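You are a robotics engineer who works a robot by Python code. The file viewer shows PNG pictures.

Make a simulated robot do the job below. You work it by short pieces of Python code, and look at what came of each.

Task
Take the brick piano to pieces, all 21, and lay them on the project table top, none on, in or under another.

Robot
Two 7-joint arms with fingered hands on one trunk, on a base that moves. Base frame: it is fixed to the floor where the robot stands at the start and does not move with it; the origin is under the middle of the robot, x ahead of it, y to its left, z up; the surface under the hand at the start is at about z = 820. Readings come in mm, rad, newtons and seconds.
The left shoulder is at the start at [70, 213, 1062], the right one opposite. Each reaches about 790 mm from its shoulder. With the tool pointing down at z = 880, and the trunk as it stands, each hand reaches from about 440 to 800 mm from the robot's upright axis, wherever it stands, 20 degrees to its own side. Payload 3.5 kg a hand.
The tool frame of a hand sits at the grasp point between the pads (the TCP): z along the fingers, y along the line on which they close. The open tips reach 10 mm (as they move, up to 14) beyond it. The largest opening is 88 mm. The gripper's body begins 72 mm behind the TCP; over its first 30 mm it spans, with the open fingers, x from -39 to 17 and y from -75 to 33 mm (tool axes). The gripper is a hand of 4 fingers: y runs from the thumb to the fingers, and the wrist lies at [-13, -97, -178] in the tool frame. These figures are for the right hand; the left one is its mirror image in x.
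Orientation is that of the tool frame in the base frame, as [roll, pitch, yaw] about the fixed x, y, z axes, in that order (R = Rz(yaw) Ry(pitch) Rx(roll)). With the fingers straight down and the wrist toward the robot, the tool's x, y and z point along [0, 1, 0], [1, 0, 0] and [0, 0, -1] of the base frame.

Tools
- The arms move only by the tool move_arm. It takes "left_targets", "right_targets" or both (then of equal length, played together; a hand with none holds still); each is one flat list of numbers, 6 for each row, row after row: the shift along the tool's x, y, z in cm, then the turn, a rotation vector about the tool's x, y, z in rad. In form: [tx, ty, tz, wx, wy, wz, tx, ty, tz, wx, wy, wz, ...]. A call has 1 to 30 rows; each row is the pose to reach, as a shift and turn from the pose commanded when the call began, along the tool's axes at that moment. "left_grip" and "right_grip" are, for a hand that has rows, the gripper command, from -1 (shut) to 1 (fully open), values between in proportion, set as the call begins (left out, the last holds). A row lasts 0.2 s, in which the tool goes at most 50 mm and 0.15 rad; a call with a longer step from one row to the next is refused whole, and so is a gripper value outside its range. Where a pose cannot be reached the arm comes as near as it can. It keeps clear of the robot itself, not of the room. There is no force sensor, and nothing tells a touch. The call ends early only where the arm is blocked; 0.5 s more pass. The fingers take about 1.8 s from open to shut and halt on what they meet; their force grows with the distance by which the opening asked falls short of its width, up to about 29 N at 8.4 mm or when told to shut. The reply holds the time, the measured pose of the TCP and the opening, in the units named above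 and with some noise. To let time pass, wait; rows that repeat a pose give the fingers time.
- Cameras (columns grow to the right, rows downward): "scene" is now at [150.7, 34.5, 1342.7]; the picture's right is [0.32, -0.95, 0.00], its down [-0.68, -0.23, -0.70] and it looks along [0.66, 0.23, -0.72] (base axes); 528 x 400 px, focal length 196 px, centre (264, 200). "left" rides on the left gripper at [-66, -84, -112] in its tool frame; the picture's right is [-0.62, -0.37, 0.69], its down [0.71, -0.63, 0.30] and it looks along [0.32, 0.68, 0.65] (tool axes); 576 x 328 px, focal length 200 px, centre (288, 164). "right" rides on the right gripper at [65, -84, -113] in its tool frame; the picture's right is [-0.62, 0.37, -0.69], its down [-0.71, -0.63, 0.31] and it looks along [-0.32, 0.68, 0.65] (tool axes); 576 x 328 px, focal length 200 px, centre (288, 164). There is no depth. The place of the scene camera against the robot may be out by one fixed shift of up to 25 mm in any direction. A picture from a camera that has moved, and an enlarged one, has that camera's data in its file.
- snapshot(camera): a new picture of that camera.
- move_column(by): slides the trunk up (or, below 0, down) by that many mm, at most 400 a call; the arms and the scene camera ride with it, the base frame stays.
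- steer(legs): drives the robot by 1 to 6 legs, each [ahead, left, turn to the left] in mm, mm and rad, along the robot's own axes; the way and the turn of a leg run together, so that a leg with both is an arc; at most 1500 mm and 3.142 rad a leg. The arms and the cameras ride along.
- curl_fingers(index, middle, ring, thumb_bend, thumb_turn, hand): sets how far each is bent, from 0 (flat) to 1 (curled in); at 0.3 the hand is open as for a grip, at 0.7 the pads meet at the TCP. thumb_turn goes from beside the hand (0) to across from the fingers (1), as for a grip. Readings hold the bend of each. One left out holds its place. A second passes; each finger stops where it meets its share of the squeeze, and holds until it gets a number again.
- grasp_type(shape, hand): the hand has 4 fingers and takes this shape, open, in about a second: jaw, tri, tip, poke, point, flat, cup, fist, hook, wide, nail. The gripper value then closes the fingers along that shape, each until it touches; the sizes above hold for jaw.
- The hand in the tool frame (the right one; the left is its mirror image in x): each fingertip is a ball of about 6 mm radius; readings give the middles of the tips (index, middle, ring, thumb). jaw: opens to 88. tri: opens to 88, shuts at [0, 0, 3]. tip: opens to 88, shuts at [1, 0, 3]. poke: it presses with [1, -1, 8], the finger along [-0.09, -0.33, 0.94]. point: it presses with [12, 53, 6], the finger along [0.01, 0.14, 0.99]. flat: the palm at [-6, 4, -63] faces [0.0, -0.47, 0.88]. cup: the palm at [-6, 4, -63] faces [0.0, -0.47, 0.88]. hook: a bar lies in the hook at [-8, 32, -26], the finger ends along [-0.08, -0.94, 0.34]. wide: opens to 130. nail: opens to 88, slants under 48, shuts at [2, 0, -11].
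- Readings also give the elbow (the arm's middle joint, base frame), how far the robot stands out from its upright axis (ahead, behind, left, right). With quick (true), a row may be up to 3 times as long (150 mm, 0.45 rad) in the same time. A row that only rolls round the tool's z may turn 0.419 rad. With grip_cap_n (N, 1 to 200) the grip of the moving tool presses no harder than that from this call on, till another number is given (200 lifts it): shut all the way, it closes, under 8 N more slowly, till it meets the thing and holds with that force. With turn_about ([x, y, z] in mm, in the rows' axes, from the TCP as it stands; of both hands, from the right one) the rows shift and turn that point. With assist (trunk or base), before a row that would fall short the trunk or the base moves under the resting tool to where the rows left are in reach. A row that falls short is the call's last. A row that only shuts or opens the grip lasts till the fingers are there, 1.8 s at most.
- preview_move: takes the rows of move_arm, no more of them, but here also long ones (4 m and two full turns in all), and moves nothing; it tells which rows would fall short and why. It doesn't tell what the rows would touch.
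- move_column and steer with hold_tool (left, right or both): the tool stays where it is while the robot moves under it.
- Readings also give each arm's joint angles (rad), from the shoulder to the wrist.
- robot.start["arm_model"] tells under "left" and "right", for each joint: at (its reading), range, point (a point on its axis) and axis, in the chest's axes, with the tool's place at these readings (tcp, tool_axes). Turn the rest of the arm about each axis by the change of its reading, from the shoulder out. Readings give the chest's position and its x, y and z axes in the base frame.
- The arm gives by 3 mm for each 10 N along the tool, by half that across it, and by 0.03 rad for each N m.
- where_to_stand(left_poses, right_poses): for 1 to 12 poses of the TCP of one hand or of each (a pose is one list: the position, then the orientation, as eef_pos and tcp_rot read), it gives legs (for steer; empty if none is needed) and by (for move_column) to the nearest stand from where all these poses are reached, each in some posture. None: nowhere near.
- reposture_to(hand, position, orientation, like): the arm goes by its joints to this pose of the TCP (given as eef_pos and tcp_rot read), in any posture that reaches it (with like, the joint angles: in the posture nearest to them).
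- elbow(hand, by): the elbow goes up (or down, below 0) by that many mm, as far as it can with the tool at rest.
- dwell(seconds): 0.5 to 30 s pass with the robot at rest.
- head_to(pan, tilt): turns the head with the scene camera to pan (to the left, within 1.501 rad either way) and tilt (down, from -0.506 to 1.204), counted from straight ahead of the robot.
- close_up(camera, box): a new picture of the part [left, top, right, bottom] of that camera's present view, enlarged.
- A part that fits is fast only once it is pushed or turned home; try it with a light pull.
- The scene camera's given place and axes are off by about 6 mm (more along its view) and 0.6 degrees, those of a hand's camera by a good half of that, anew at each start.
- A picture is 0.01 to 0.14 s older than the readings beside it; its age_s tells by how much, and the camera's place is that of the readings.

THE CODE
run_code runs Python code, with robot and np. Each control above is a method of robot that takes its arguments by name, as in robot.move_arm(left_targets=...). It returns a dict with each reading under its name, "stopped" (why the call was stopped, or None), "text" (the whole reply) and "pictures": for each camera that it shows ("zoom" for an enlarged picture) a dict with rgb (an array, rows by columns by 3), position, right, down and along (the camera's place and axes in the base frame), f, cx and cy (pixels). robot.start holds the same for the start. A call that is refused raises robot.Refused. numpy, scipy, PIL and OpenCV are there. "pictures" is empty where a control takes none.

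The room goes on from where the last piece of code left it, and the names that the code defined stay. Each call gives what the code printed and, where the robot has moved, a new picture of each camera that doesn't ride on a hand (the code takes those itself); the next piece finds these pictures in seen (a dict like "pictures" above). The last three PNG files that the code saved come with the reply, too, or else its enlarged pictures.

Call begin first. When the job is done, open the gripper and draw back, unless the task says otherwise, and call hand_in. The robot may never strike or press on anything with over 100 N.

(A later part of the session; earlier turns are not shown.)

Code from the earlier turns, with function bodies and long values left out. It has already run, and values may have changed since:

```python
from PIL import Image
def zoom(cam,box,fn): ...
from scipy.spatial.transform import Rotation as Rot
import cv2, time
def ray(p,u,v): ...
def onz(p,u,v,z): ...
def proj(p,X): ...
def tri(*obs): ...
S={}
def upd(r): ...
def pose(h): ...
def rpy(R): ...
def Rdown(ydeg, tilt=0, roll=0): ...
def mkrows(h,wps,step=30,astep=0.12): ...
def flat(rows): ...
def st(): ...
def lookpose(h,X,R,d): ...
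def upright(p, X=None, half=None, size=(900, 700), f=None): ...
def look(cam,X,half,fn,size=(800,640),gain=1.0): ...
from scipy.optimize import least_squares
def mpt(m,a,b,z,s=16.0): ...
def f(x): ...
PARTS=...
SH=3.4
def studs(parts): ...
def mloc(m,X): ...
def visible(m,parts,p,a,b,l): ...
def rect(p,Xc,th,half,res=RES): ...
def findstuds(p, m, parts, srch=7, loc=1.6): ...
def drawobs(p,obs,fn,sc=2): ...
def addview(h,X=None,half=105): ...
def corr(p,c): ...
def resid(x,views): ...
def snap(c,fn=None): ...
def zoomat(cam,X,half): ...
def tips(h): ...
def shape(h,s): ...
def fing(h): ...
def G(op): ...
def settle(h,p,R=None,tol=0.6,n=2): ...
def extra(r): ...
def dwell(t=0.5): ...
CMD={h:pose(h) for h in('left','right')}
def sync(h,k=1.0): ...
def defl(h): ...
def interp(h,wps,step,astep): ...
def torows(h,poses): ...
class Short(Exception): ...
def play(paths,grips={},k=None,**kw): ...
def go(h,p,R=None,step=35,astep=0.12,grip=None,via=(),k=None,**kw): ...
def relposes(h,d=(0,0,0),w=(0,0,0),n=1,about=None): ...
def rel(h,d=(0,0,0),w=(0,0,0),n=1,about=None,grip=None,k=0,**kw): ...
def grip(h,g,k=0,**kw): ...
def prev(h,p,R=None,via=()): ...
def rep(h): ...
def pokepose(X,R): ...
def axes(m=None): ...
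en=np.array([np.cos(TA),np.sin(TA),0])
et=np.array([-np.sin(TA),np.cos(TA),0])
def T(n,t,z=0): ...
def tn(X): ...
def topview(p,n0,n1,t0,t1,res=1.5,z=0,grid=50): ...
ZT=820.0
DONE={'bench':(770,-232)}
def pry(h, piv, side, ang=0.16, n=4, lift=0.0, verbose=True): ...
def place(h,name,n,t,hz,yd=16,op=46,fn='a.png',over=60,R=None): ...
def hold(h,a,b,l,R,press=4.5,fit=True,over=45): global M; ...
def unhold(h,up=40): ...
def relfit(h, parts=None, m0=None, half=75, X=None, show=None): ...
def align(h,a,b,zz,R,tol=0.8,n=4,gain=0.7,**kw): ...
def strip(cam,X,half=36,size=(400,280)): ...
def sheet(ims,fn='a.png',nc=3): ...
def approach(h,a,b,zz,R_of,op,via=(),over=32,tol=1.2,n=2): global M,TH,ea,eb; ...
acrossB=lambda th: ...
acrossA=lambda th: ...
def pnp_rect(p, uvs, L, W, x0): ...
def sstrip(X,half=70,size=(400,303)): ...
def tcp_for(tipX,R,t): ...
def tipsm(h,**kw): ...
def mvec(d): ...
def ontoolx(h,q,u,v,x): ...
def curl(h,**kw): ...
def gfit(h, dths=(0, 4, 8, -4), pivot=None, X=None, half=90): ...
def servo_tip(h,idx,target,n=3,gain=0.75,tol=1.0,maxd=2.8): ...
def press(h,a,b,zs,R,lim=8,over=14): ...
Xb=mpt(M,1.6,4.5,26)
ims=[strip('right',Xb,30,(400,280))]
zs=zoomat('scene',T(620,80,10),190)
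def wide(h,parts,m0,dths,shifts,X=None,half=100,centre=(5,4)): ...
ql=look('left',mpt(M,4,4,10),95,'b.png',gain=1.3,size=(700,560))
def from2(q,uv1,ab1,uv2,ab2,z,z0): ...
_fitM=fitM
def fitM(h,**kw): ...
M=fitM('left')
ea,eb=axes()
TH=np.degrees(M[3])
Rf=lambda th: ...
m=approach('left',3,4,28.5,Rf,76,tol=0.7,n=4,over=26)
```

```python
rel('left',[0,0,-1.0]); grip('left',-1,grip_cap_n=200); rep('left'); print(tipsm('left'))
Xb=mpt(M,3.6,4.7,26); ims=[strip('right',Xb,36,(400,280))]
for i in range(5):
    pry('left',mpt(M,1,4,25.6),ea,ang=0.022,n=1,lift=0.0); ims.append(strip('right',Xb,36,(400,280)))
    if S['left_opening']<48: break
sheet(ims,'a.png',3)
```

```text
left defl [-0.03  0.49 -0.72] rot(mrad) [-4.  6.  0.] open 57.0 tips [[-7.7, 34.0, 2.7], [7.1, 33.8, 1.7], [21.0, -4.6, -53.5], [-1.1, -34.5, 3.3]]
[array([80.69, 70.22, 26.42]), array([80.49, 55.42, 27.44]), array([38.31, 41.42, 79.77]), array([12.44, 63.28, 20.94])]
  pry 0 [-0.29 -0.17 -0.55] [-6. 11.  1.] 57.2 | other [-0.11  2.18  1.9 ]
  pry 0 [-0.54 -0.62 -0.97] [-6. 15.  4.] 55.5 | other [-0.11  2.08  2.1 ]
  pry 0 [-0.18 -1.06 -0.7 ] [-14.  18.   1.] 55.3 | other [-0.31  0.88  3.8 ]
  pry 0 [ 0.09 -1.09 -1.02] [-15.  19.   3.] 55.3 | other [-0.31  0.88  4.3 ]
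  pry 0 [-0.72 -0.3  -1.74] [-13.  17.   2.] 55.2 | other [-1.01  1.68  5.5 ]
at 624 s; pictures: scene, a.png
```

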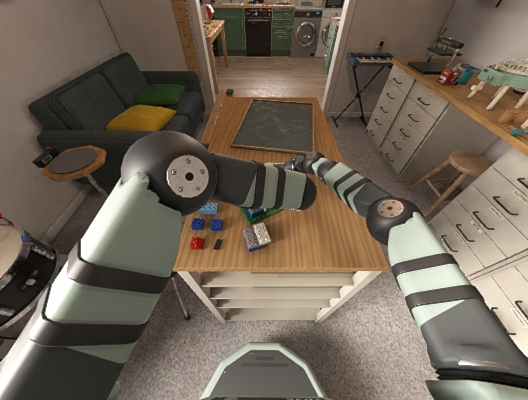

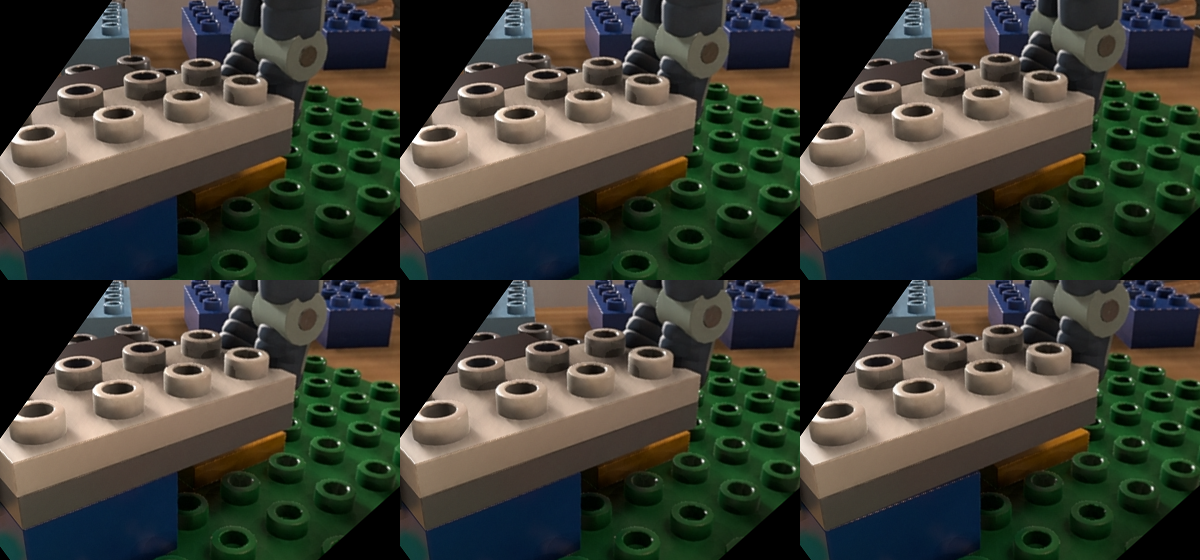

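```python
rel('right',[0,0,-2]); ims=[strip('right',Xb,40,(500,350))]; print(tipsm('left')[:2],defl('right')[0])
for i in range(3):
    pry('left',mpt(M,1,4,25.6),ea,ang=0.018,n=1,lift=0.0); ims.append(strip('right',Xb,40,(500,350)))
    if S['left_opening']<48: break
sheet(ims,'a.png',2)
```

```text
[array([80.22, 70.96, 31.62]), array([80.08, 56.16, 32.59])] [-0.91  0.78  5.4 ]
  pry 0 [-0.24 -0.12 -1.93] [-10.  11.   4.] 54.6 | other [-0.61  0.58  5.3 ]
  pry 0 [ 0.14 -1.54 -1.01] [-14.  18.   6.] 54.6 | other [-0.61  0.78  5.4 ]
  pry 0 [ 1.13 -0.95  0.21] [-4.  8.  4.] 54.0 | other [-0.61  0.38  5.2 ]
at 627 s; pictures: scene, a.png
```

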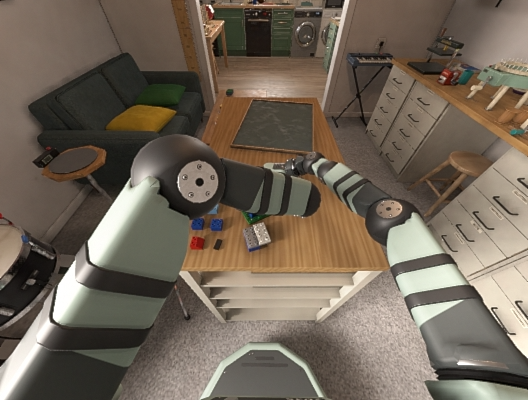

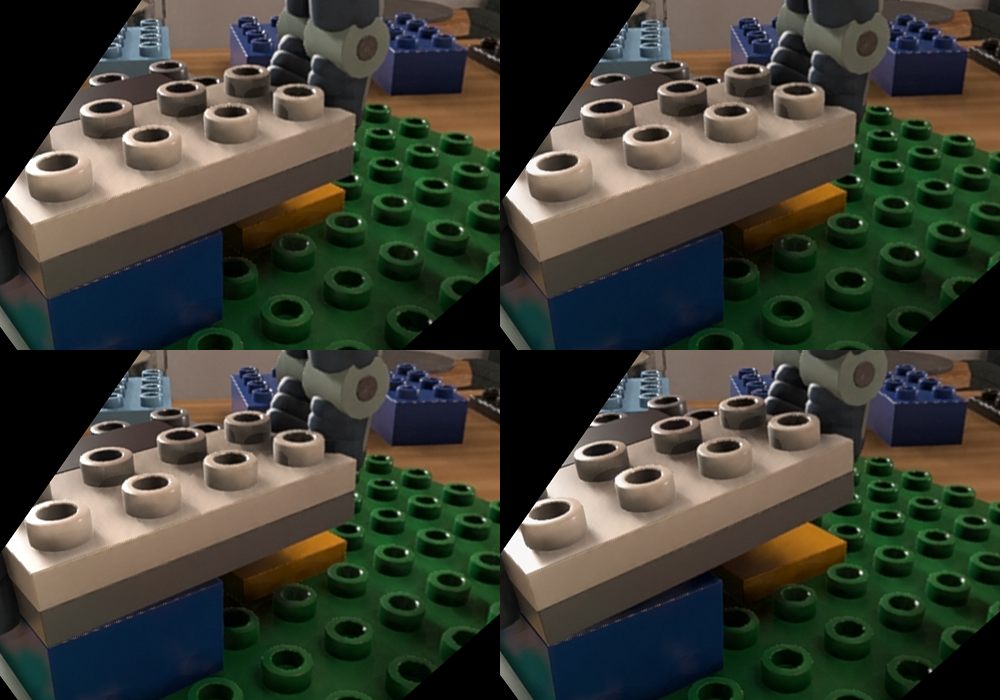

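```python
ims=[]
for i in range(3):
    pry('left',mpt(M,1,4,19.2),ea,ang=0.045,n=1,lift=0.5); ims.append(strip('right',Xb,44,(400,280)))
    if S['left_opening']<48: break
ims.append(strip('left',mpt(M,2,2.5,18),44,(400,280)))
ims.append(sstrip(mpt(M,3,3,20),60,(400,280)))
sheet(ims,'a.png',3)
```

```text
pry 0 [ 0.2  -0.38 -0.03] [2. 4. 3.] 53.6 | other [-0.81  0.98  4.9 ]
  pry 0 [-0.08  0.25 -0.64] [-1. -0.  4.] 53.4 | other [-0.81  1.08  5.  ]
  pry 0 [-0.69  1.65 -0.71] [-2.  1.  1.] 53.9 | other [-0.71  0.98  5.1 ]
at 629 s; pictures: scene, a.png
```

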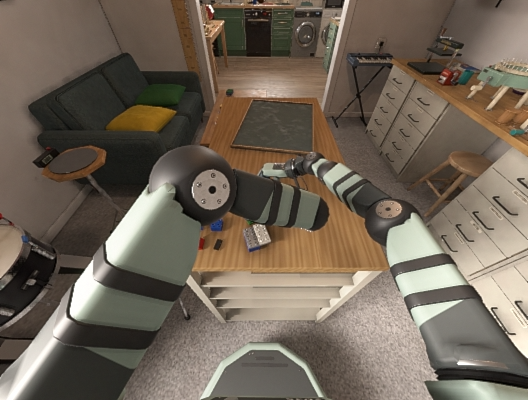

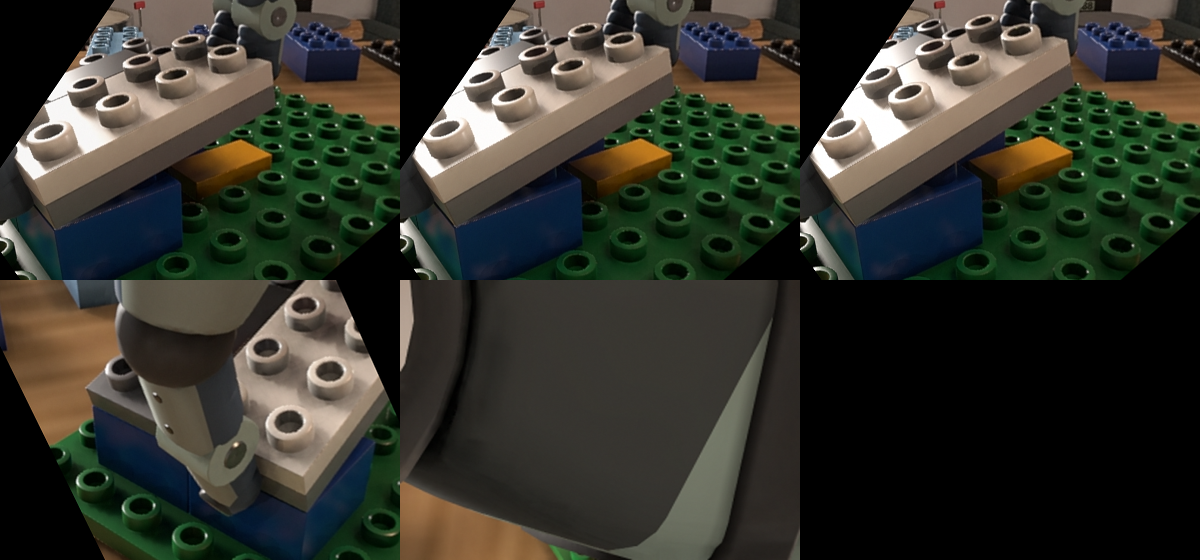

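```python
rel('left',np.array([0,0,4.])-ea*0.5,n=2); rep('left')
rel('left',np.array([0,0,5.]),n=2); rep('left')
ims=[strip('right',Xb,44,(400,280)),strip('left',mpt(M,2,2.5,25),48,(400,280))]
rel('left',np.array([0,0,20.]),n=3,k=0.5,grip=-1,grip_cap_n=14); rep('left')
ims.append(strip('left',pose('left')[0],55,(400,280))); sheet(ims,'a.png',3)
Rp=Rdown(16,3); prev('left',T(758,115,9),Rp,via=[(T(700,100,70),Rp),(T(758,115,40),Rp)]);
```

```text
left defl [ 0.06  0.3  -1.11] rot(mrad) [ 0. -0.  1.] open 53.6 tips [[-7.5, 33.6, 2.7], [6.5, 34.1, 2.8], [20.6, -3.8, -55.3], [-0.2, -35.9, 3.1]]
left defl [-0.44 -0.7   0.39] rot(mrad) [ 1. -1.  1.] open 53.3 tips [[-7.5, 33.6, 2.7], [6.5, 34.1, 2.8], [20.6, -3.8, -55.3], [-0.2, -35.9, 3.1]]
left defl [ 0.38 -0.65 -0.  ] rot(mrad) [ 0. -0.  1.] open 58.1 tips [[-6.6, 32.7, 3.4], [7.5, 32.7, 3.2], [20.6, -2.8, -54.9], [-0.9, -36.9, 2.1]]
every row is in reach
at 632 s; pictures: scene, a.png
```

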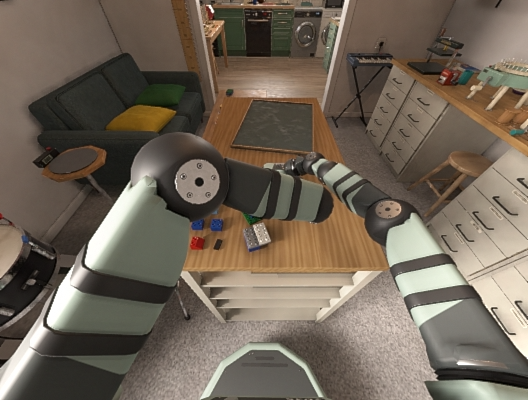

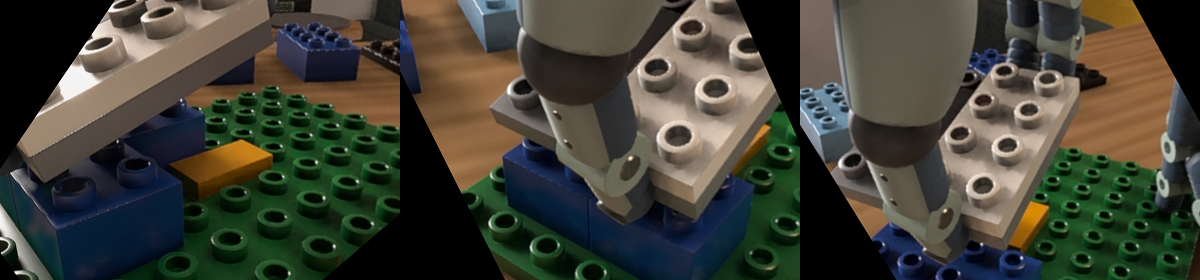

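```python
for k in ('gn','wn','tn'): del PARTS[k]
Rp=Rdown(16,6); X=T(760,117,0)
go('left',X+[0,0,45],Rp,via=[(T(660,115,75),Rp),(X+[0,0,60],Rp)],step=22); print(S['left_opening'])
def touchdown(h,z0,zmin,X=None,thr=1.5):
    p=CMD[h][0].copy(); p[2]=ZT+z0; go(h,p,None,step=10); b=defl(h)[0][2]
    while CMD[h][0][2]-ZT>zmin:
        rel(h,[0,0,-1.5]); d=defl(h)[0]
        if d[2]-b>thr: break
    print('touchdown at',tn(CMD[h][0]),d)
touchdown('left',18,11)
ims=[strip('left',pose('left')[0],55,(500,375))]
grip('left',G(68)); grip('left',G(76)); rel('left',np.array([0,0,55])-en*8,n=3,k=0.6)
ims.append(strip('left',X+et*16+[0,0,8],55,(500,375))); sheet(ims,'a.png',2)
```

```text
58.9
touchdown at [760.53 117.73  11.72] [-0.52 -0.4   1.28]
at 641 s; pictures: scene, a.png
```

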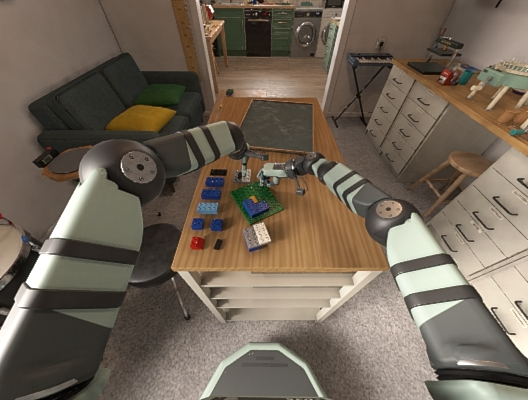

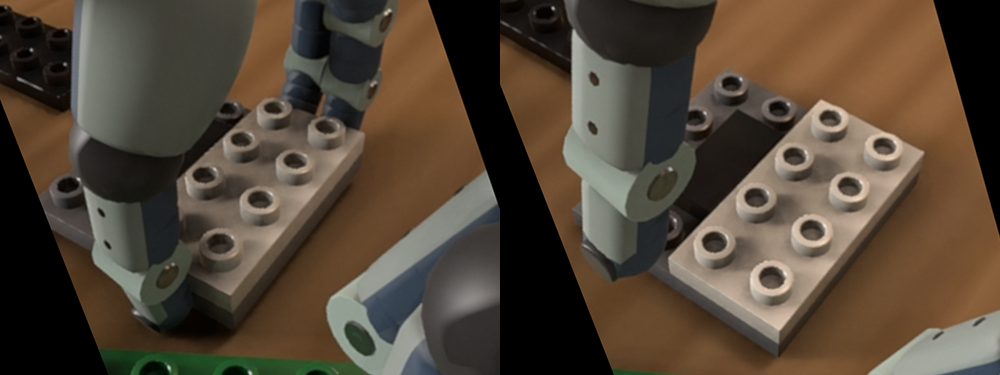

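```python
go('left',T(700,150,90),Rdown(-10,10)); shape('left','poke')
hold('left',8,2,0,Rdown(-40,24),over=45,press=4.5)
unhold('right',45); go('right',mpt(M,3,8,90),Rdown(60,5)); shape('right','tri')
m=approach('right',2,4.05,15.5,acrossA,44,tol=1.0,n=3,over=34)
print([mloc(m,t) for t in tips('right')][::3],defl('right')[0],'holder',defl('left')[0])
grip('right',-1,grip_cap_n=200); rep('right')
Xb=mpt(M,2.5,3.5,12); ims=[]
for i in range(6):
    pry('right',mpt(M,1,4,0),ea,ang=0.05,n=1,lift=0.25)
    if i%2: ims.append(strip('right',Xb,48,(400,280)))
sheet(ims,'a.png',3)
```

```text
fit left 43 med res 0.15 centre shift [0.65 1.69 0.  ] dth 0.78 th 46.1
hold left defl [-0.35 -0.37  7.  ] tip [0.18 0.99 1.24]
fit right 47 med res 0.31 centre shift [-1.88 -1.62  0.  ] dth 0.51 th 46.6
  align right studs 34 res 0.17 err [1.18 1.65 1.71] dz_model 0.7 yaw 46.5
  align right studs 36 res 0.21 err [-1.08 -0.99 -3.92] dz_model -1.9 yaw 46.3
  align right studs 35 res 0.24 err [-0.26  1.99 -1.09] dz_model -1.5 yaw 46.5
[array([59.02, 58.46, 14.37]), array([ 3.46, 66.04, 14.72])] [ 0.43 -0.75  1.5 ] holder [ 0.55 -0.37  3.4 ]
right defl [ 0.33 -0.55  1.3 ] rot(mrad) [-5.  3.  5.] open 23.7 tips [[7.2, 18.8, 2.9], [-7.2, 19.0, 2.5], [-20.6, -6.0, -50.6], [0.0, -18.9, 1.7]]
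  pry 0 [ 0.41 -0.24  0.74] [-2.  9. -3.] 22.7 | other [ 0.55 -0.37  3.3 ]
  pry 0 [ 0.63 -0.5   0.02] [-6.  3.  1.] 22.7 | other [ 0.55 -0.37  3.5 ]
  pry 0 [ 0.38 -0.02  0.94] [-1. -0. -2.] 22.4 | other [ 0.65 -0.17  3.3 ]
  pry 0 [ 0.56  0.7  -0.4 ] [-1.  5. -2.] 22.4 | other [ 0.55 -0.07  3.6 ]
  pry 0 [ 0.27 -0.35  0.9 ] [ 1.  6. -2.] 22.4 | other [ 0.65 -0.07  3.1 ]
  pry 0 [ 1.42 -0.27  0.85] [ 2. -0. -5.] 22.4 | other [1.85 0.03 3.4 ]
at 664 s; pictures: scene, a.png
```

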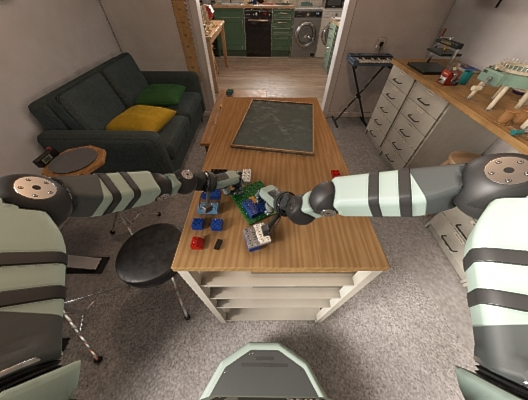

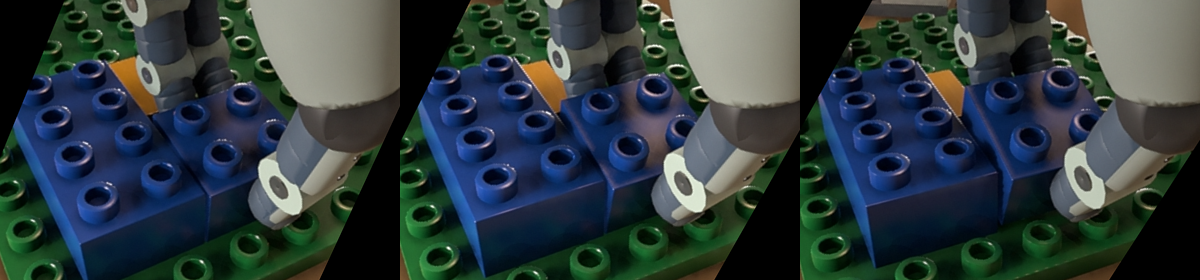

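```python
rel('right',np.array([0,0,10.])+eb*1.5,n=4); rep('right')
rel('right',np.array([0,0,40.])+eb*12,n=3,k=0.5,grip=-1,grip_cap_n=14)
del PARTS['legn']
place('right','legn',612,-232,16.5,R=Rdown(16,1))
m=approach('right',3,2,15.5,acrossA,73,tol=1.0,n=3,over=34,via=[(T(600,-60,100),Rdown(35))])
print([mloc(m,t) for t in tips('right')][::3],defl('right')[0],'holder',defl('left')[0])
rel('left',[0,0,-1.5])
grip('right',-1,grip_cap_n=200); rep('right')
Xb=mpt(M,3,2,12); ims=[]
for i in range(6):
    pry('right',mpt(M,1,2,0),ea,ang=0.048,n=1,lift=0.25)
    if i%2: ims.append(strip('left',Xb,52,(400,280)))
    if S['right_opening']<44: break
sheet(ims,'b.png',3)
```

```text
right defl [ 1.13 -0.04  1.05] rot(mrad) [ 2. -0. -5.] open 22.4 tips [[7.5, 17.7, 2.7], [-6.3, 17.6, 2.9], [-21.3, -4.2, -55.3], [1.6, -18.6, 2.2]]
placed legn defl [-0.14 -0.88  1.1 ]
fit right 42 med res 0.13 centre shift [-0.68  2.26  0.  ] dth -0.30 th 46.3
  align right studs 29 res 0.20 err [-0.93  0.89 -0.37] dz_model 0.3 yaw 46.2
[array([90.22, 26.54, 13.32]), array([ 4.25, 33.43, 12.38])] [ 0.27 -0.34  0.56] holder [ 0.75 -1.07  2.8 ]
right defl [ 0.77 -0.04 -0.04] rot(mrad) [-2.  1.  1.] open 55.5 tips [[7.7, 34.8, 4.5], [-6.3, 35.1, 3.0], [-21.4, -6.2, -51.1], [-0.2, -35.3, 2.8]]
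  pry 0 [ 1.11  0.52 -1.71] [-12.  10.  -1.] 50.9 | other [ 1.45 -1.47  4.4 ]
  pry 0 [ 0.71 -0.35 -1.84] [-2.  3.  4.] 50.9 | other [ 0.85 -1.17  4.3 ]
  pry 0 [-0.63 -1.36 -0.22] [ 7. -3.  3.] 50.8 | other [ 0.85 -1.17  4.4 ]
  pry 0 [ 0.78 -0.81 -0.86] [ 3. -2.  2.] 50.7 | other [ 0.85 -1.17  4.2 ]
  pry 0 [ 0.85  0.49 -0.35] [ 7. -2.  3.] 50.9 | other [ 0.95 -1.07  4.3 ]
  pry 0 [-1.04 -0.36  0.22] [6. 1. 3.] 50.9 | other [1.75 0.23 4.  ]
at 686 s; pictures: scene, a.png, b.png
```

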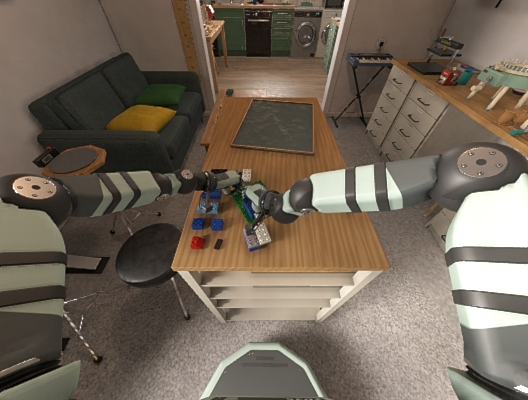

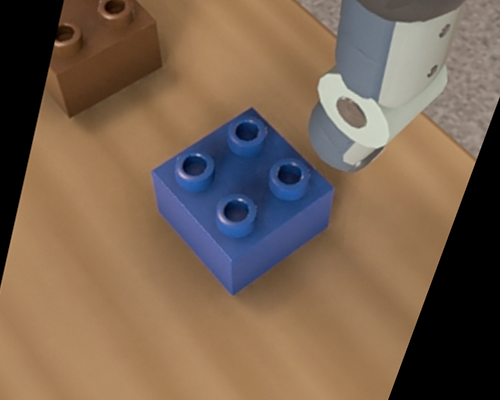

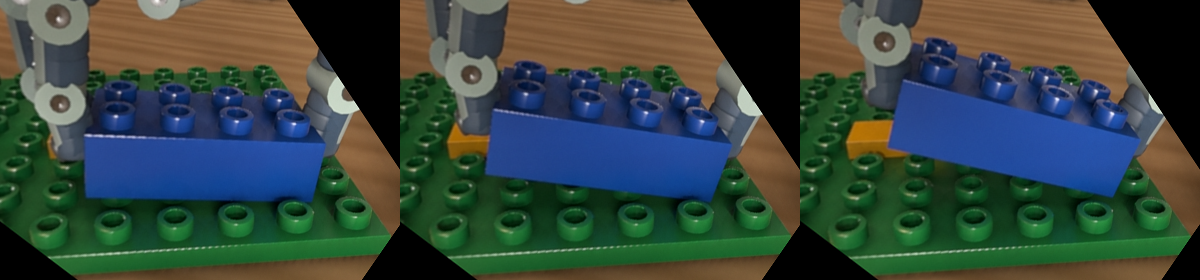

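```python
rel('right',np.array([0,0,10.]),n=4); rep('right')
rel('right',np.array([0,0,45.])+eb*12,n=3,k=0.5,grip=-1,grip_cap_n=14)
del PARTS['b1n']
place('right','b1n',520,-232,16.5,R=Rdown(16,1),op=76)
go('right',T(580,-110,90),Rdown(70,15)); shape('right','poke')
hold('right',5,7,0,Rdown(100,26),over=45,press=4.0)
unhold('left',45); shape('left','nail'); grip('left',G(24))
Rf=lambda th:Rdown(th-90,0)
m=approach('left',5.05,3.5,6.0,Rf,24,tol=0.8,n=3,over=25)
print([mloc(m,t)-[80,56,0] for t in tips('left')][::3],defl('left')[0],defl('right')[0])
Xb=mpt(M,5,3.5,6)
sheet([strip('right',Xb,36,(500,350)),strip('left',Xb,36,(500,350))],'b.png',2)
```

```text
right defl [-0.64 -0.26 -0.78] rot(mrad) [6. 1. 3.] open 50.9 tips [[6.8, 34.7, 4.3], [-6.3, 35.1, 3.0], [-20.8, -4.2, -55.3], [1.3, -34.9, 3.1]]
placed b1n defl [ 0.6  -0.72  0.3 ]
  err right [ 1.56 -1.89  2.54]
fit right 61 med res 0.12 centre shift [-0.02  0.23  0.  ] dth -0.14 th 46.2
hold right defl [-0.24  0.37  3.14] tip [ 0.05 -0.35 -2.63]
fit left 55 med res 0.14 centre shift [0.11 1.57 0.  ] dth 0.02 th 46.2
  align left studs 36 res 0.16 err [1.   0.47 0.01] dz_model -0.9 yaw 46.2
[array([-2.33, 18.29, 16.8 ]), array([ -1.34, -19.41,  18.18])] [-0.22 -1.04 -0.58] [-0.24  0.37  1.84]
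at 712 s; pictures: scene, a.png, b.png
```

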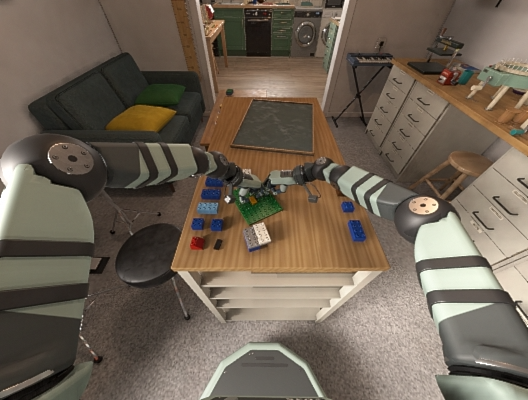

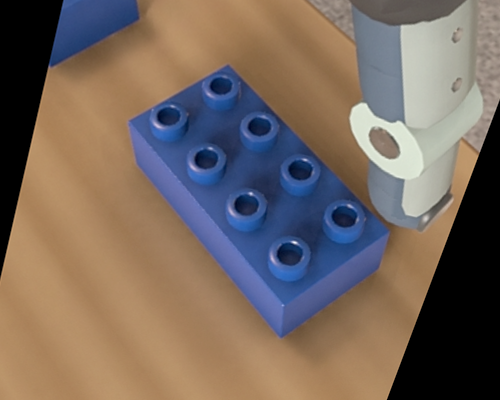

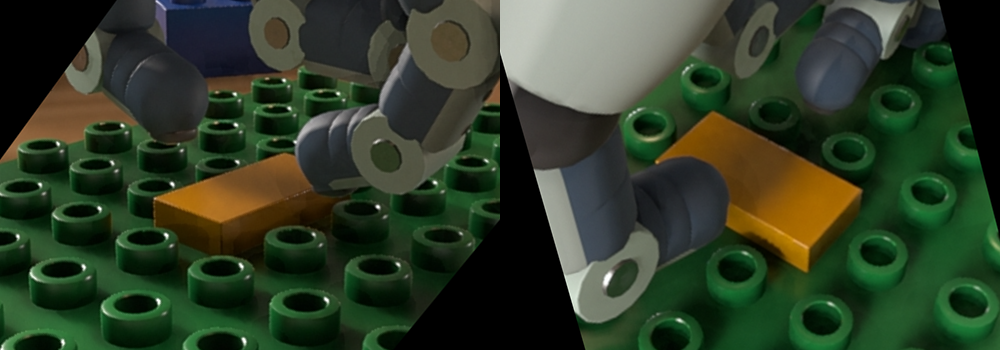

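```python
rel('right',[0,0,-1.5])
rel('left',mvec([1.8,0,-5]),n=2); dwell(); t=tipsm('left'); print(t[0]-[80,56,0],t[3]-[80,56,0])
rel('left',mvec([(80-(t[0][0]+t[3][0])/2)*0.7,0,-2]))
b0=defl('left')[0][2]
for i in range(5):
    rel('left',[0,0,-1.5]); t=tipsm('left'); print(t[0]-[80,56,0],t[3]-[80,56,0],defl('left')[0])
    if defl('left')[0][2]>1.8: break
ims=[strip('right',Xb,30,(500,350)),strip('left',Xb,30,(500,350))]
grip('left',-1,grip_cap_n=12); rep('left'); t=tipsm('left'); print(t[0]-[80,56,0],t[3]-[80,56,0])
ims+=[strip('right',Xb,30,(500,350)),strip('left',Xb,30,(500,350))]
sheet(ims,'b.png',2)
```

```text
[ 1.02 16.87  9.88] [  1.98 -20.83  11.27]
[-0.84 19.    9.4 ] [  0.1 -18.7  10.7] [ 0.16 -0.88  0.82]
[-0.88 19.05  8.9 ] [  0.08 -18.65  10.2 ] [ 0.26 -0.98  1.92]
left defl [ 0.76 -0.88  1.52] rot(mrad) [-0. -4. -2.] open 14.9 tips [[-2.5, 12.7, -10.7], [7.2, -2.6, -38.7], [21.4, -5.5, -45.8], [-2.4, -14.0, -11.7]]
[-1.98 12.6   8.16] [ -1.84 -14.1    9.07]
at 716 s; pictures: scene, b.png
```

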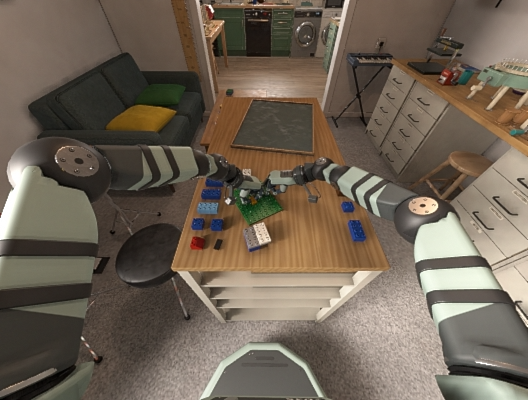

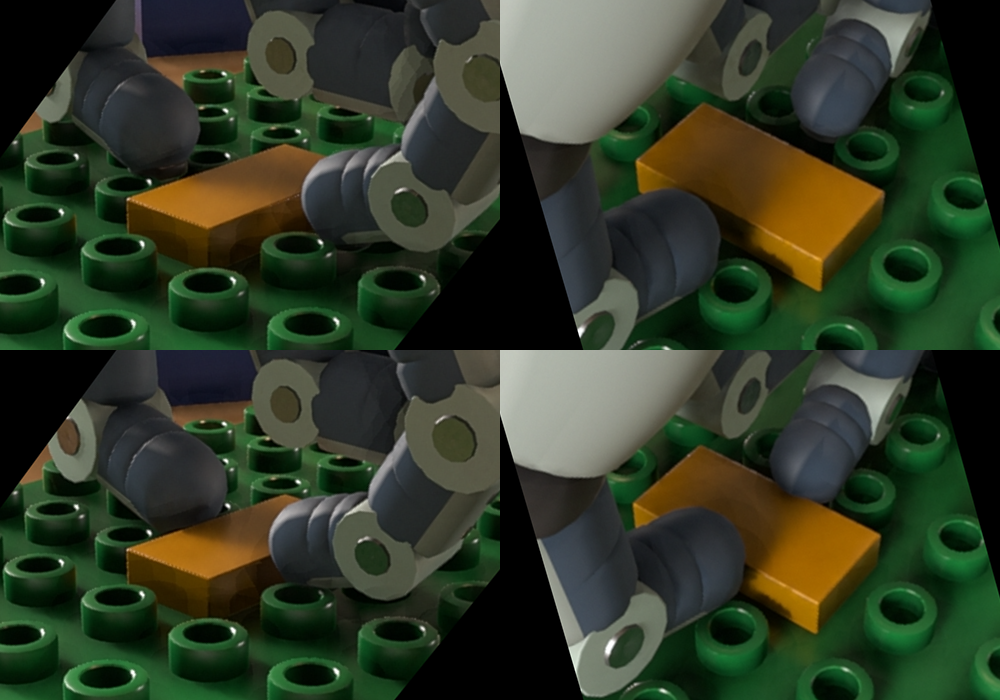

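```python
ims=[]
for i in range(3):
    pry('left',mpt(M,5,3,i),eb,ang=0.05,n=1,lift=1.4); ims.append(strip('right',Xb,28))
sheet(ims,'b.png',3)
```

```text
pry 0 [ 0.91 -1.03 -0.1 ] [-6. -2. -3.] 11.2 | other [-0.74  1.27  4.04]
  pry 0 [ 0.19 -0.82 -0.42] [-1.  3.  4.] 9.3 | other [-1.14  1.57  4.04]
  pry 0 [ 0.1  -0.13 -2.64] [-3.  1.  1.] 9.2 | other [-0.94  0.97  3.24]
at 719 s; pictures: scene, b.png
```

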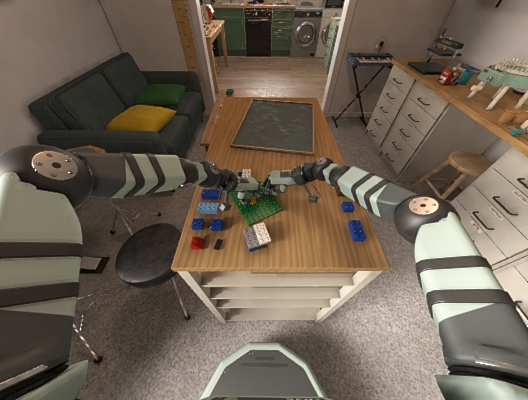

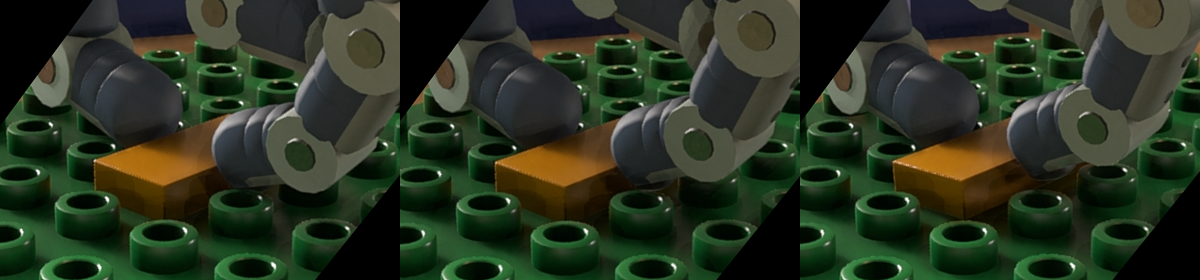

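```python
ims=[]
for i in range(3):
    pry('left',mpt(M,5,3,3),eb,ang=0.06,n=1,lift=0.7); ims.append(strip('right',Xb,28))
    if S['left_opening']<5: break
ims.append(strip('left',mpt(M,4,1.5,3),45))
sheet(ims,'b.png',2)
```

```text
pry 0 [-0.87  1.24 -2.66] [3. 0. 3.] 9.1 | other [-0.64  1.07  3.14]
  pry 0 [-0.29 -1.34 -1.59] [-8. -4. -0.] 9.1 | other [-0.14  1.87  2.94]
  pry 0 [-0.45  1.42 -0.51] [-3. -5.  0.] 9.1 | other [-0.24  2.17  3.04]
at 722 s; pictures: scene, b.png
```

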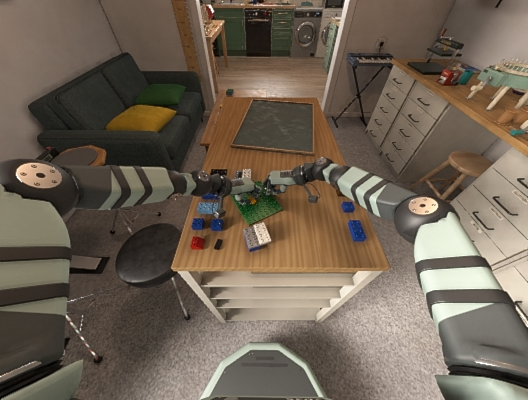

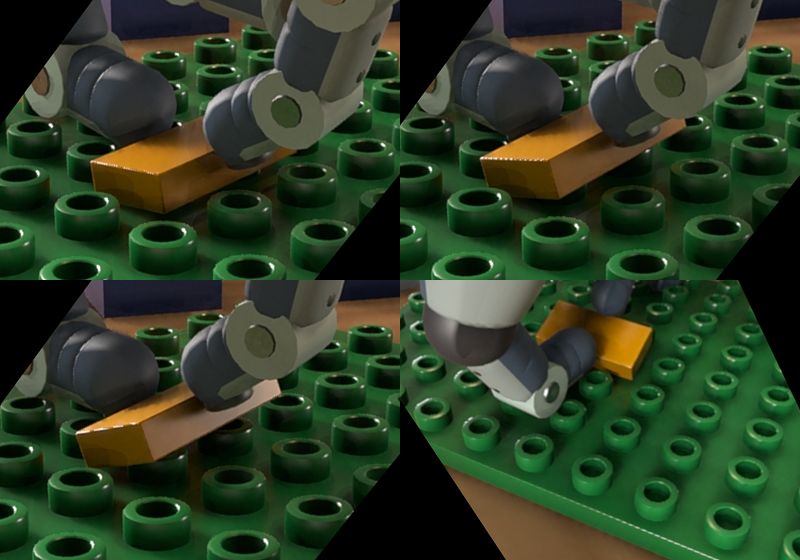

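```python
del PARTS['gold']
p0,R0=CMD['left']; Rp=Rdown(TH-90,6); X=mpt(M,5,-2.0,0); X[2]=ZT-1.0
print(mloc(M,p0),tn(X))
pA=p0+[0,0,6]-eb*8; pB=X.copy(); pB[2]=pA[2]
Rm=Rdown(TH-90,14)
go('left',X,Rp,via=[(pA,Rm),(pB,Rp)],step=28,k=0); rep('left')
ims=[strip('left',X+[0,0,5],45,(500,375))]
if S['left_opening']>4:
    grip('left',G(26),grip_cap_n=200)
rel('left',[0,0,50],n=4,k=0.6)
ims.append(strip('left',X+[0,0,5],60,(500,375))); sheet(ims,'b.png',2)
```

```text
[81.26 56.69  4.76] [589.69 161.69  -1.  ]
left defl [0.12 0.03 0.2 ] rot(mrad) [-6. -2.  1.] open 9.9 tips [[-2.1, 9.8, -9.8], [7.5, -2.3, -47.9], [20.6, -4.0, -55.4], [-1.9, -14.0, -10.4]]
at 726 s; pictures: scene, b.png
```

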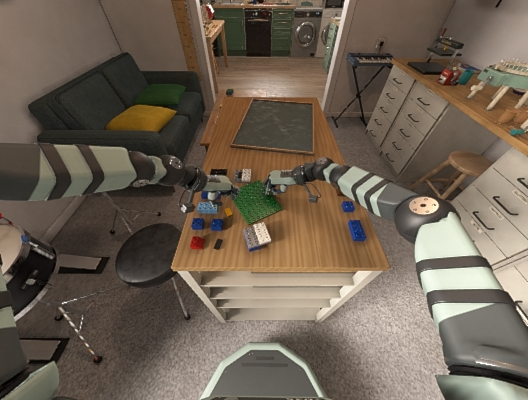

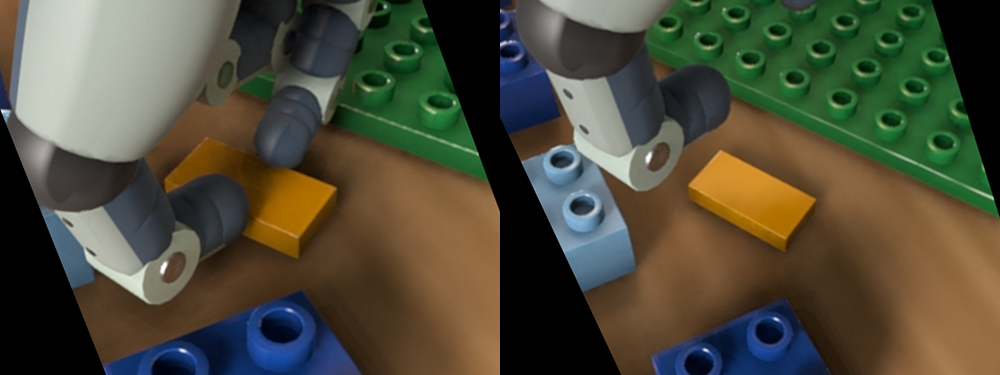

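```python
DONE['gold']=(590,162)
go('left',T(600,215,120),Rdown(-20,0)); shape('left','tri')
rel('right',[0,0,9],n=4); ims=[strip('right',mpt(M,5,6.5,3),45,(400,300))]
rel('right',[0,0,14],n=4,k=0.7); ims.append(strip('right',mpt(M,5,6.5,3),45,(400,300)))
rel('right',[0,0,50],n=3,k=0.7)
MB=M.copy(); PB=dict(PARTS)
shape('right','tri')
Rp=Rdown(36,1); prev('right',T(492,45,28),Rp,via=[(T(520,20,95),Rp)])
go('right',T(505,25,85),Rp,grip=G(76))
qr=look('right',T(490,60,28),60,'b.png',gain=1.3,size=(600,480)); sheet(ims,'a.png',2); st()
```

```text
every row is in reach
left [517.8, 372.9, 938.1] [-3.141, -0.001, 1.22] open 85.4 tri q [2.501, 0.524, 0.447, 1.738, 0.272, -0.337, -0.892] elbow [170.4, 449.7, 1252.2]
right [478.5, 164.2, 904.0] [3.125, 0.0, 2.193] open 75.6 tri q [2.272, 0.284, 1.101, 2.07, 0.932, 0.183, -0.143] elbow [393.0, -130.6, 1235.8]
base [31.4, 46.4, 0.281] chest [32.1, 46.5, 1057.6]
at 736 s; pictures: scene, b.png, a.png
```

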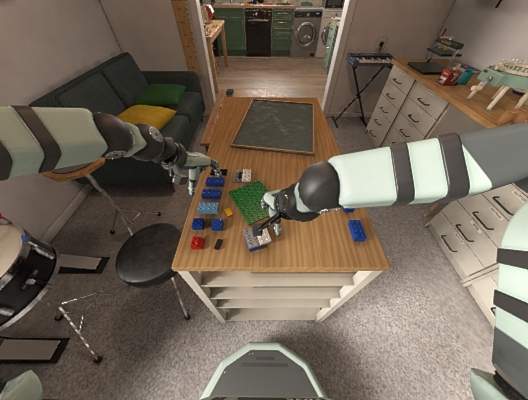

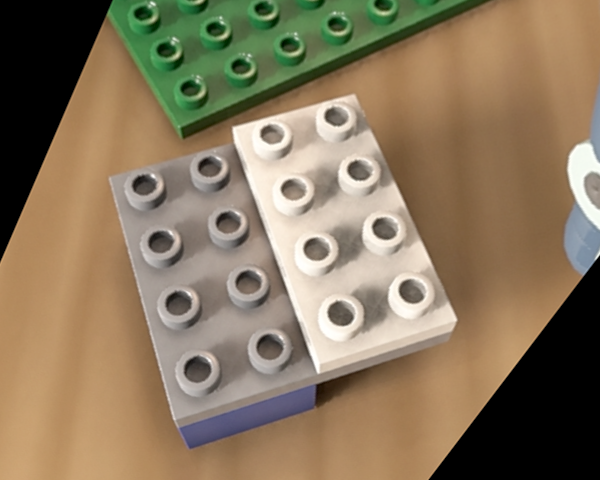

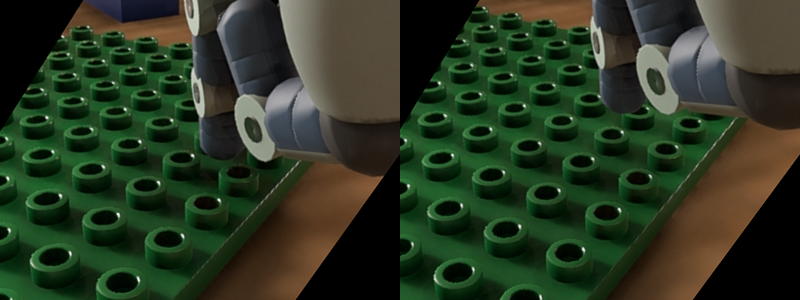

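```python
UP={'b1f':(0,4,0,2,0,3,1),'legf':(2,4,2,4,0,3,1),'gf':(0,4,0,4,3,4,1),'wf':(0,4,2,4,4,5,1)}
Z0=MB[2]-6.4
PARTS=UP; M=from2(qr,(198,369),(.5,.5),(145,186),(3.5,.5),Z0+25.6+SH,Z0)
M=fitM('right',X=mpt(M,2,2,25),half=55); ea,eb=axes(); TH=np.degrees(M[3]); print(relfit('right',X=mpt(M,2,2,25),half=55))
XR=T(570,-40,75); RRr=Rdown(16,1,45)
prev('right',XR,RRr,via=[(T(540,0,80),Rdown(25,1,15))])
XL=XR+RRr@np.array([32,0,18.5]); RLl=Rdown(16,1,-60)
prev('left',XL,RLl,via=[(XL+et*70+[0,0,45],RLl)])
```

```text
len 47.35432901851146 48.0 th 35.37739469127724
fit right 16 med res 0.10 centre shift [0.12 0.28 0.  ] dth -0.09 th 35.3
(array([406.88, 206.25, 820.55,   0.62]), 16, np.float64(0.04735868461193604))
every row is in reach
every row is in reach
at 736 s; pictures: scene, 1775_zoom.png, 1777_zoom.png
```

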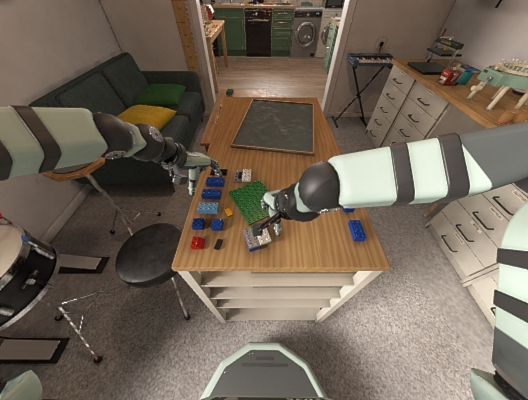

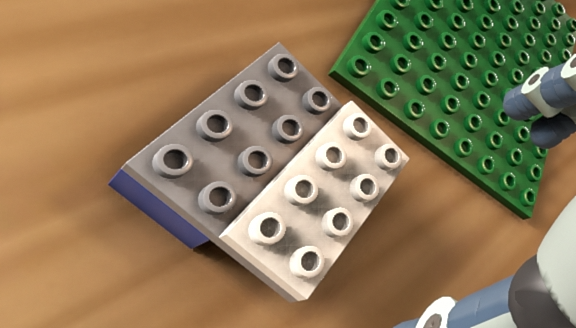

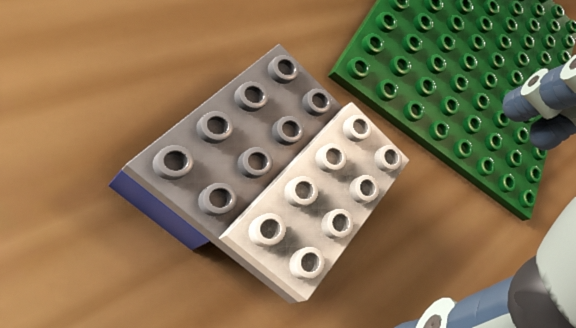

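```python
R=Rdown(TH,0.5)
go('right',mpt(M,2,2.9,50),R,step=15)
m=align('right',2,2.9,27.3,R,n=4,tol=0.8,gain=0.8,half=55)
grip('right',-1,grip_cap_n=20); rep('right'); dwell()
m=relfit('right',half=55)[0]; print([mloc(m,t) for t in tips('right')])
def Tm(m):
    e1,e2=axes(m); return np.array(m[:3]),np.stack([e1,e2,[0,0,1.]],1)
pR,RR_=pose('right'); o,A=Tm(m); UH=(RR_.T@(o-pR),RR_.T@A)   # unit frame in the right tool frame
def upt(a,b,z,P=None):
    p,R_=pose('right') if P is None else P
    return p+R_@(UH[0]+UH[1]@np.array([a,b,z]))
rel('right',[0,0,25],n=3,k=0.5); print(S['right_opening'])
go('right',XR,RRr,via=[(T(540,0,75),Rdown(25,1,15))],step=20,astep=0.08); rep('right')
RLl=Rdown(16,1,-60); XL=upt(32,16,7)
go('left',XL-RLl[:,2]*55,RLl,grip=G(80),via=[(XL+et*110+[0,0,60],Rdown(10,1,-45))])
def wire(q,box,col=(255,255,0)):
    im=q['rgb'].copy(); a0,a1,b0,b1,z0,z1=box
    P_=[proj(q,upt(a,b,z)) for a in(a0,a1) for b in(b0,b1) for z in(z0,z1)]
    for i in range(8):
        for j in (1,2,4):
            if not i&j: cv2.line(im,tuple(int(x) for x in P_[i]),tuple(int(x) for x in P_[i|j]),col,1)
    return im
q=upright(zoomat('left',XL,60),XL,70,(600,450))
sheet([wire(q,(0,64,0,32,0,19.2)),sstrip(XL+[0,0,20],130,(600,450))],'a.png',2)
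```

```text
align right studs 15 res 0.08 err [  0.23   1.26 -23.62] dz_model -0.4 yaw 35.4
  align right studs 15 res 0.09 err [-0.48  0.49 -4.3 ] dz_model -0.5 yaw 35.2
  align right studs 14 res 0.20 err [ 1.78  0.25 -1.49] dz_model -0.8 yaw 35.3
  align right studs 15 res 0.26 err [-1.3  -1.68 -0.31] dz_model -0.3 yaw 35.2
right defl [0.96 0.61 0.46] rot(mrad) [ 2. -2. -1.] open 57.9 tips [[6.9, 35.4, 4.2], [-6.8, 34.6, 3.9], [-20.9, -5.9, -49.7], [0.2, -34.6, 3.5]]
[array([67.75, 39.57, 22.94]), array([66.88, 53.27, 23.24]), array([25.65, 66.56, 80.06]), array([-3.09, 44.52, 23.82])]
55.7
right defl [0.38 0.49 0.54] rot(mrad) [ 2. -1.  0.] open 55.7 tips [[6.9, 35.4, 4.2], [-6.8, 34.6, 3.9], [-20.6, -3.9, -56.0], [1.6, -35.4, 2.5]]
at 750 s; pictures: scene, a.png
```

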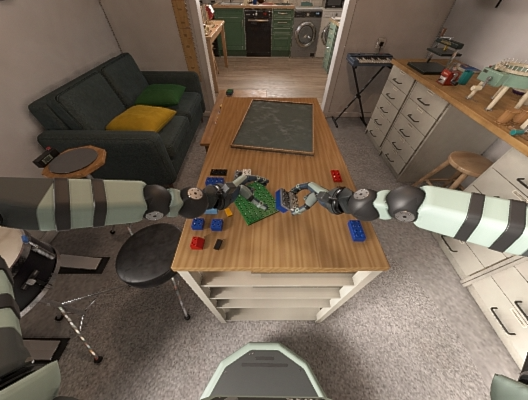

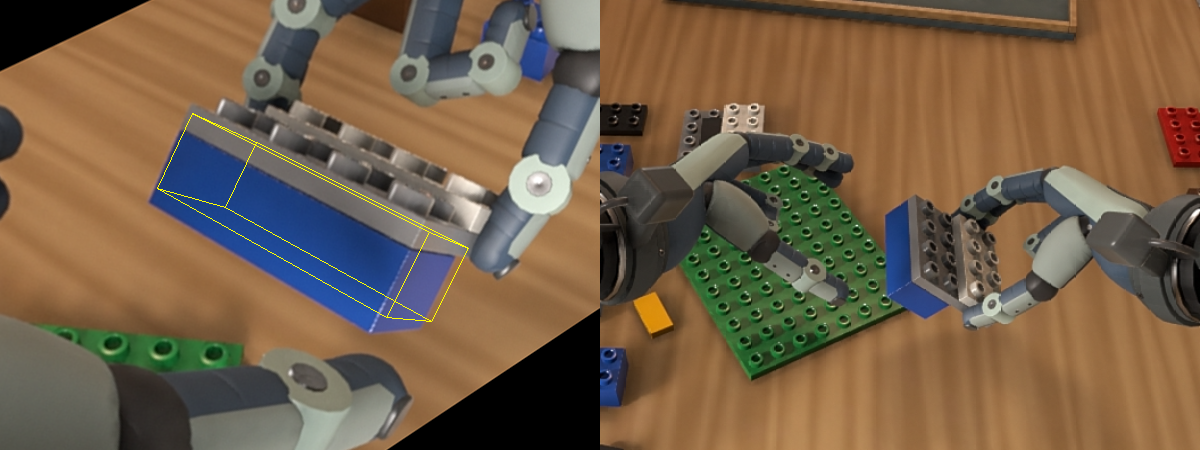

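```python
def refit_unit(q,obs):
    global UH
    p,R_=pose('right'); o=p+R_@UH[0]; A=R_@UH[1]; c=p.copy()
    def X(x,P): return c+Rot.from_rotvec(x[3:]).as_matrix()@(o+A@np.array(P,float)-c)+x[:3]
    def f(x): return np.r_[np.concatenate([(proj(q,X(x,P))-uv)/2. for P,uv in obs]),x[:3]/2.0,x[3:]/0.15]
    s=least_squares(f,np.zeros(6)); x=s.x; print('shift(tool)',R_.T@x[:3],'rot(tool,deg)',np.degrees(R_.T@x[3:]),'res',np.abs(s.fun[:-6]).max()*2)
    UH=(R_.T@(X(x,(0,0,0))-p),R_.T@Rot.from_rotvec(x[3:]).as_matrix()@A)
refit_unit(q,[((64,0,19.2),(180,130)),((64,0,0),(150,201)),((0,0,0),(370,332)),((0,0,19.2),(408,250)),((64,0,25.6),(190,105)),((0,32,0),(430,322)),((0,32,19.2),(467,252))])
Ax=pose('right')[1]@UH[1]; print('unit a',Ax[:,0],np.degrees(np.arctan2(Ax[1,0],Ax[0,0])),'up',Ax[:,2])
RLl=Rdown(np.degrees(np.arctan2(Ax[1,0],Ax[0,0])),1,-66)
XL=upt(32,14,8.5)-RLl[:,2]*3.2
go('left',XL-RLl[:,2]*25,RLl,step=15); go('left',XL,RLl,step=8); dwell()
def uloc(X):
    p,R_=pose('right'); return UH[1].T@(R_.T@(X-p)-UH[0])
print([uloc(t) for t in tips('left')],defl('left')[0],defl('right')[0])
q=upright(zoomat('left',XL,50),XL,60,(600,450))
sheet([wire(q,(0,64,0,32,0,19.2)),sstrip(XL+[0,0,10],85,(600,450))],'a.png',2)
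```

```text
shift(tool) [ 2.47 -0.6  -1.  ] rot(tool,deg) [ 0.01 -6.94  2.51] res 3.4420136089349853
unit a [ 0.97  0.24 -0.02] 14.06640109653671 up [ 0.16 -0.6   0.78]
[array([76.95, 10.62, 15.  ]), array([77.85, 13.61,  0.81]), array([ 24.3 , -28.43, -24.56]), array([-15.65,  13.56,   7.54])] [-0.43  0.29 -0.24] [-0.32 -1.11 -0.66]
at 753 s; pictures: scene, a.png
```

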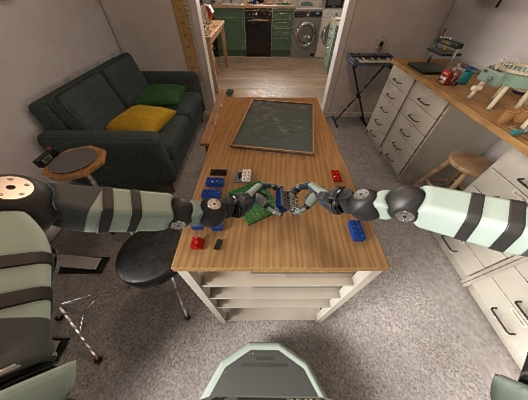

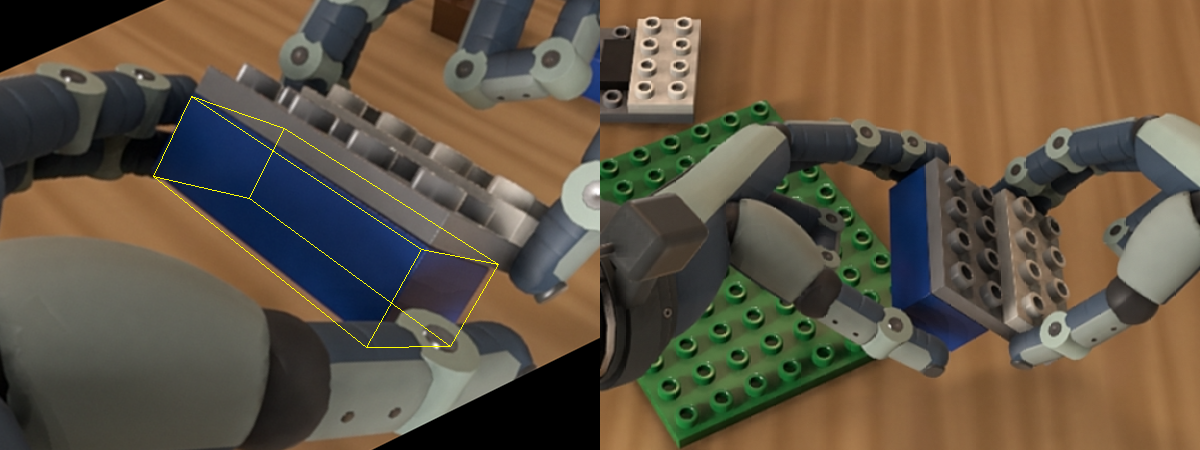

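```python
c=upt(32,16,9.6); rel('right',w=CMD['right'][1][:,1]*np.radians(22),about=c,n=5,k=0.5); dwell()
print([uloc(t) for t in tips('left')],defl('left')[0],defl('right')[0])
q=upright(zoomat('left',XL,50),XL,60,(700,525))
sheet([wire(q,(0,64,0,32,0,19.2)),sstrip(XL+[0,0,10],70,(700,525))],'a.png',2)
```

```text
[array([76.29,  7.52, 13.48]), array([77.42, 15.64,  1.49]), array([ 24.67, -13.75, -38.91]), array([-16.17,  13.03,   5.86])] [-0.33  0.19 -0.14] [ 0.17 -0.78 -1.09]
at 755 s; pictures: scene, a.png
```

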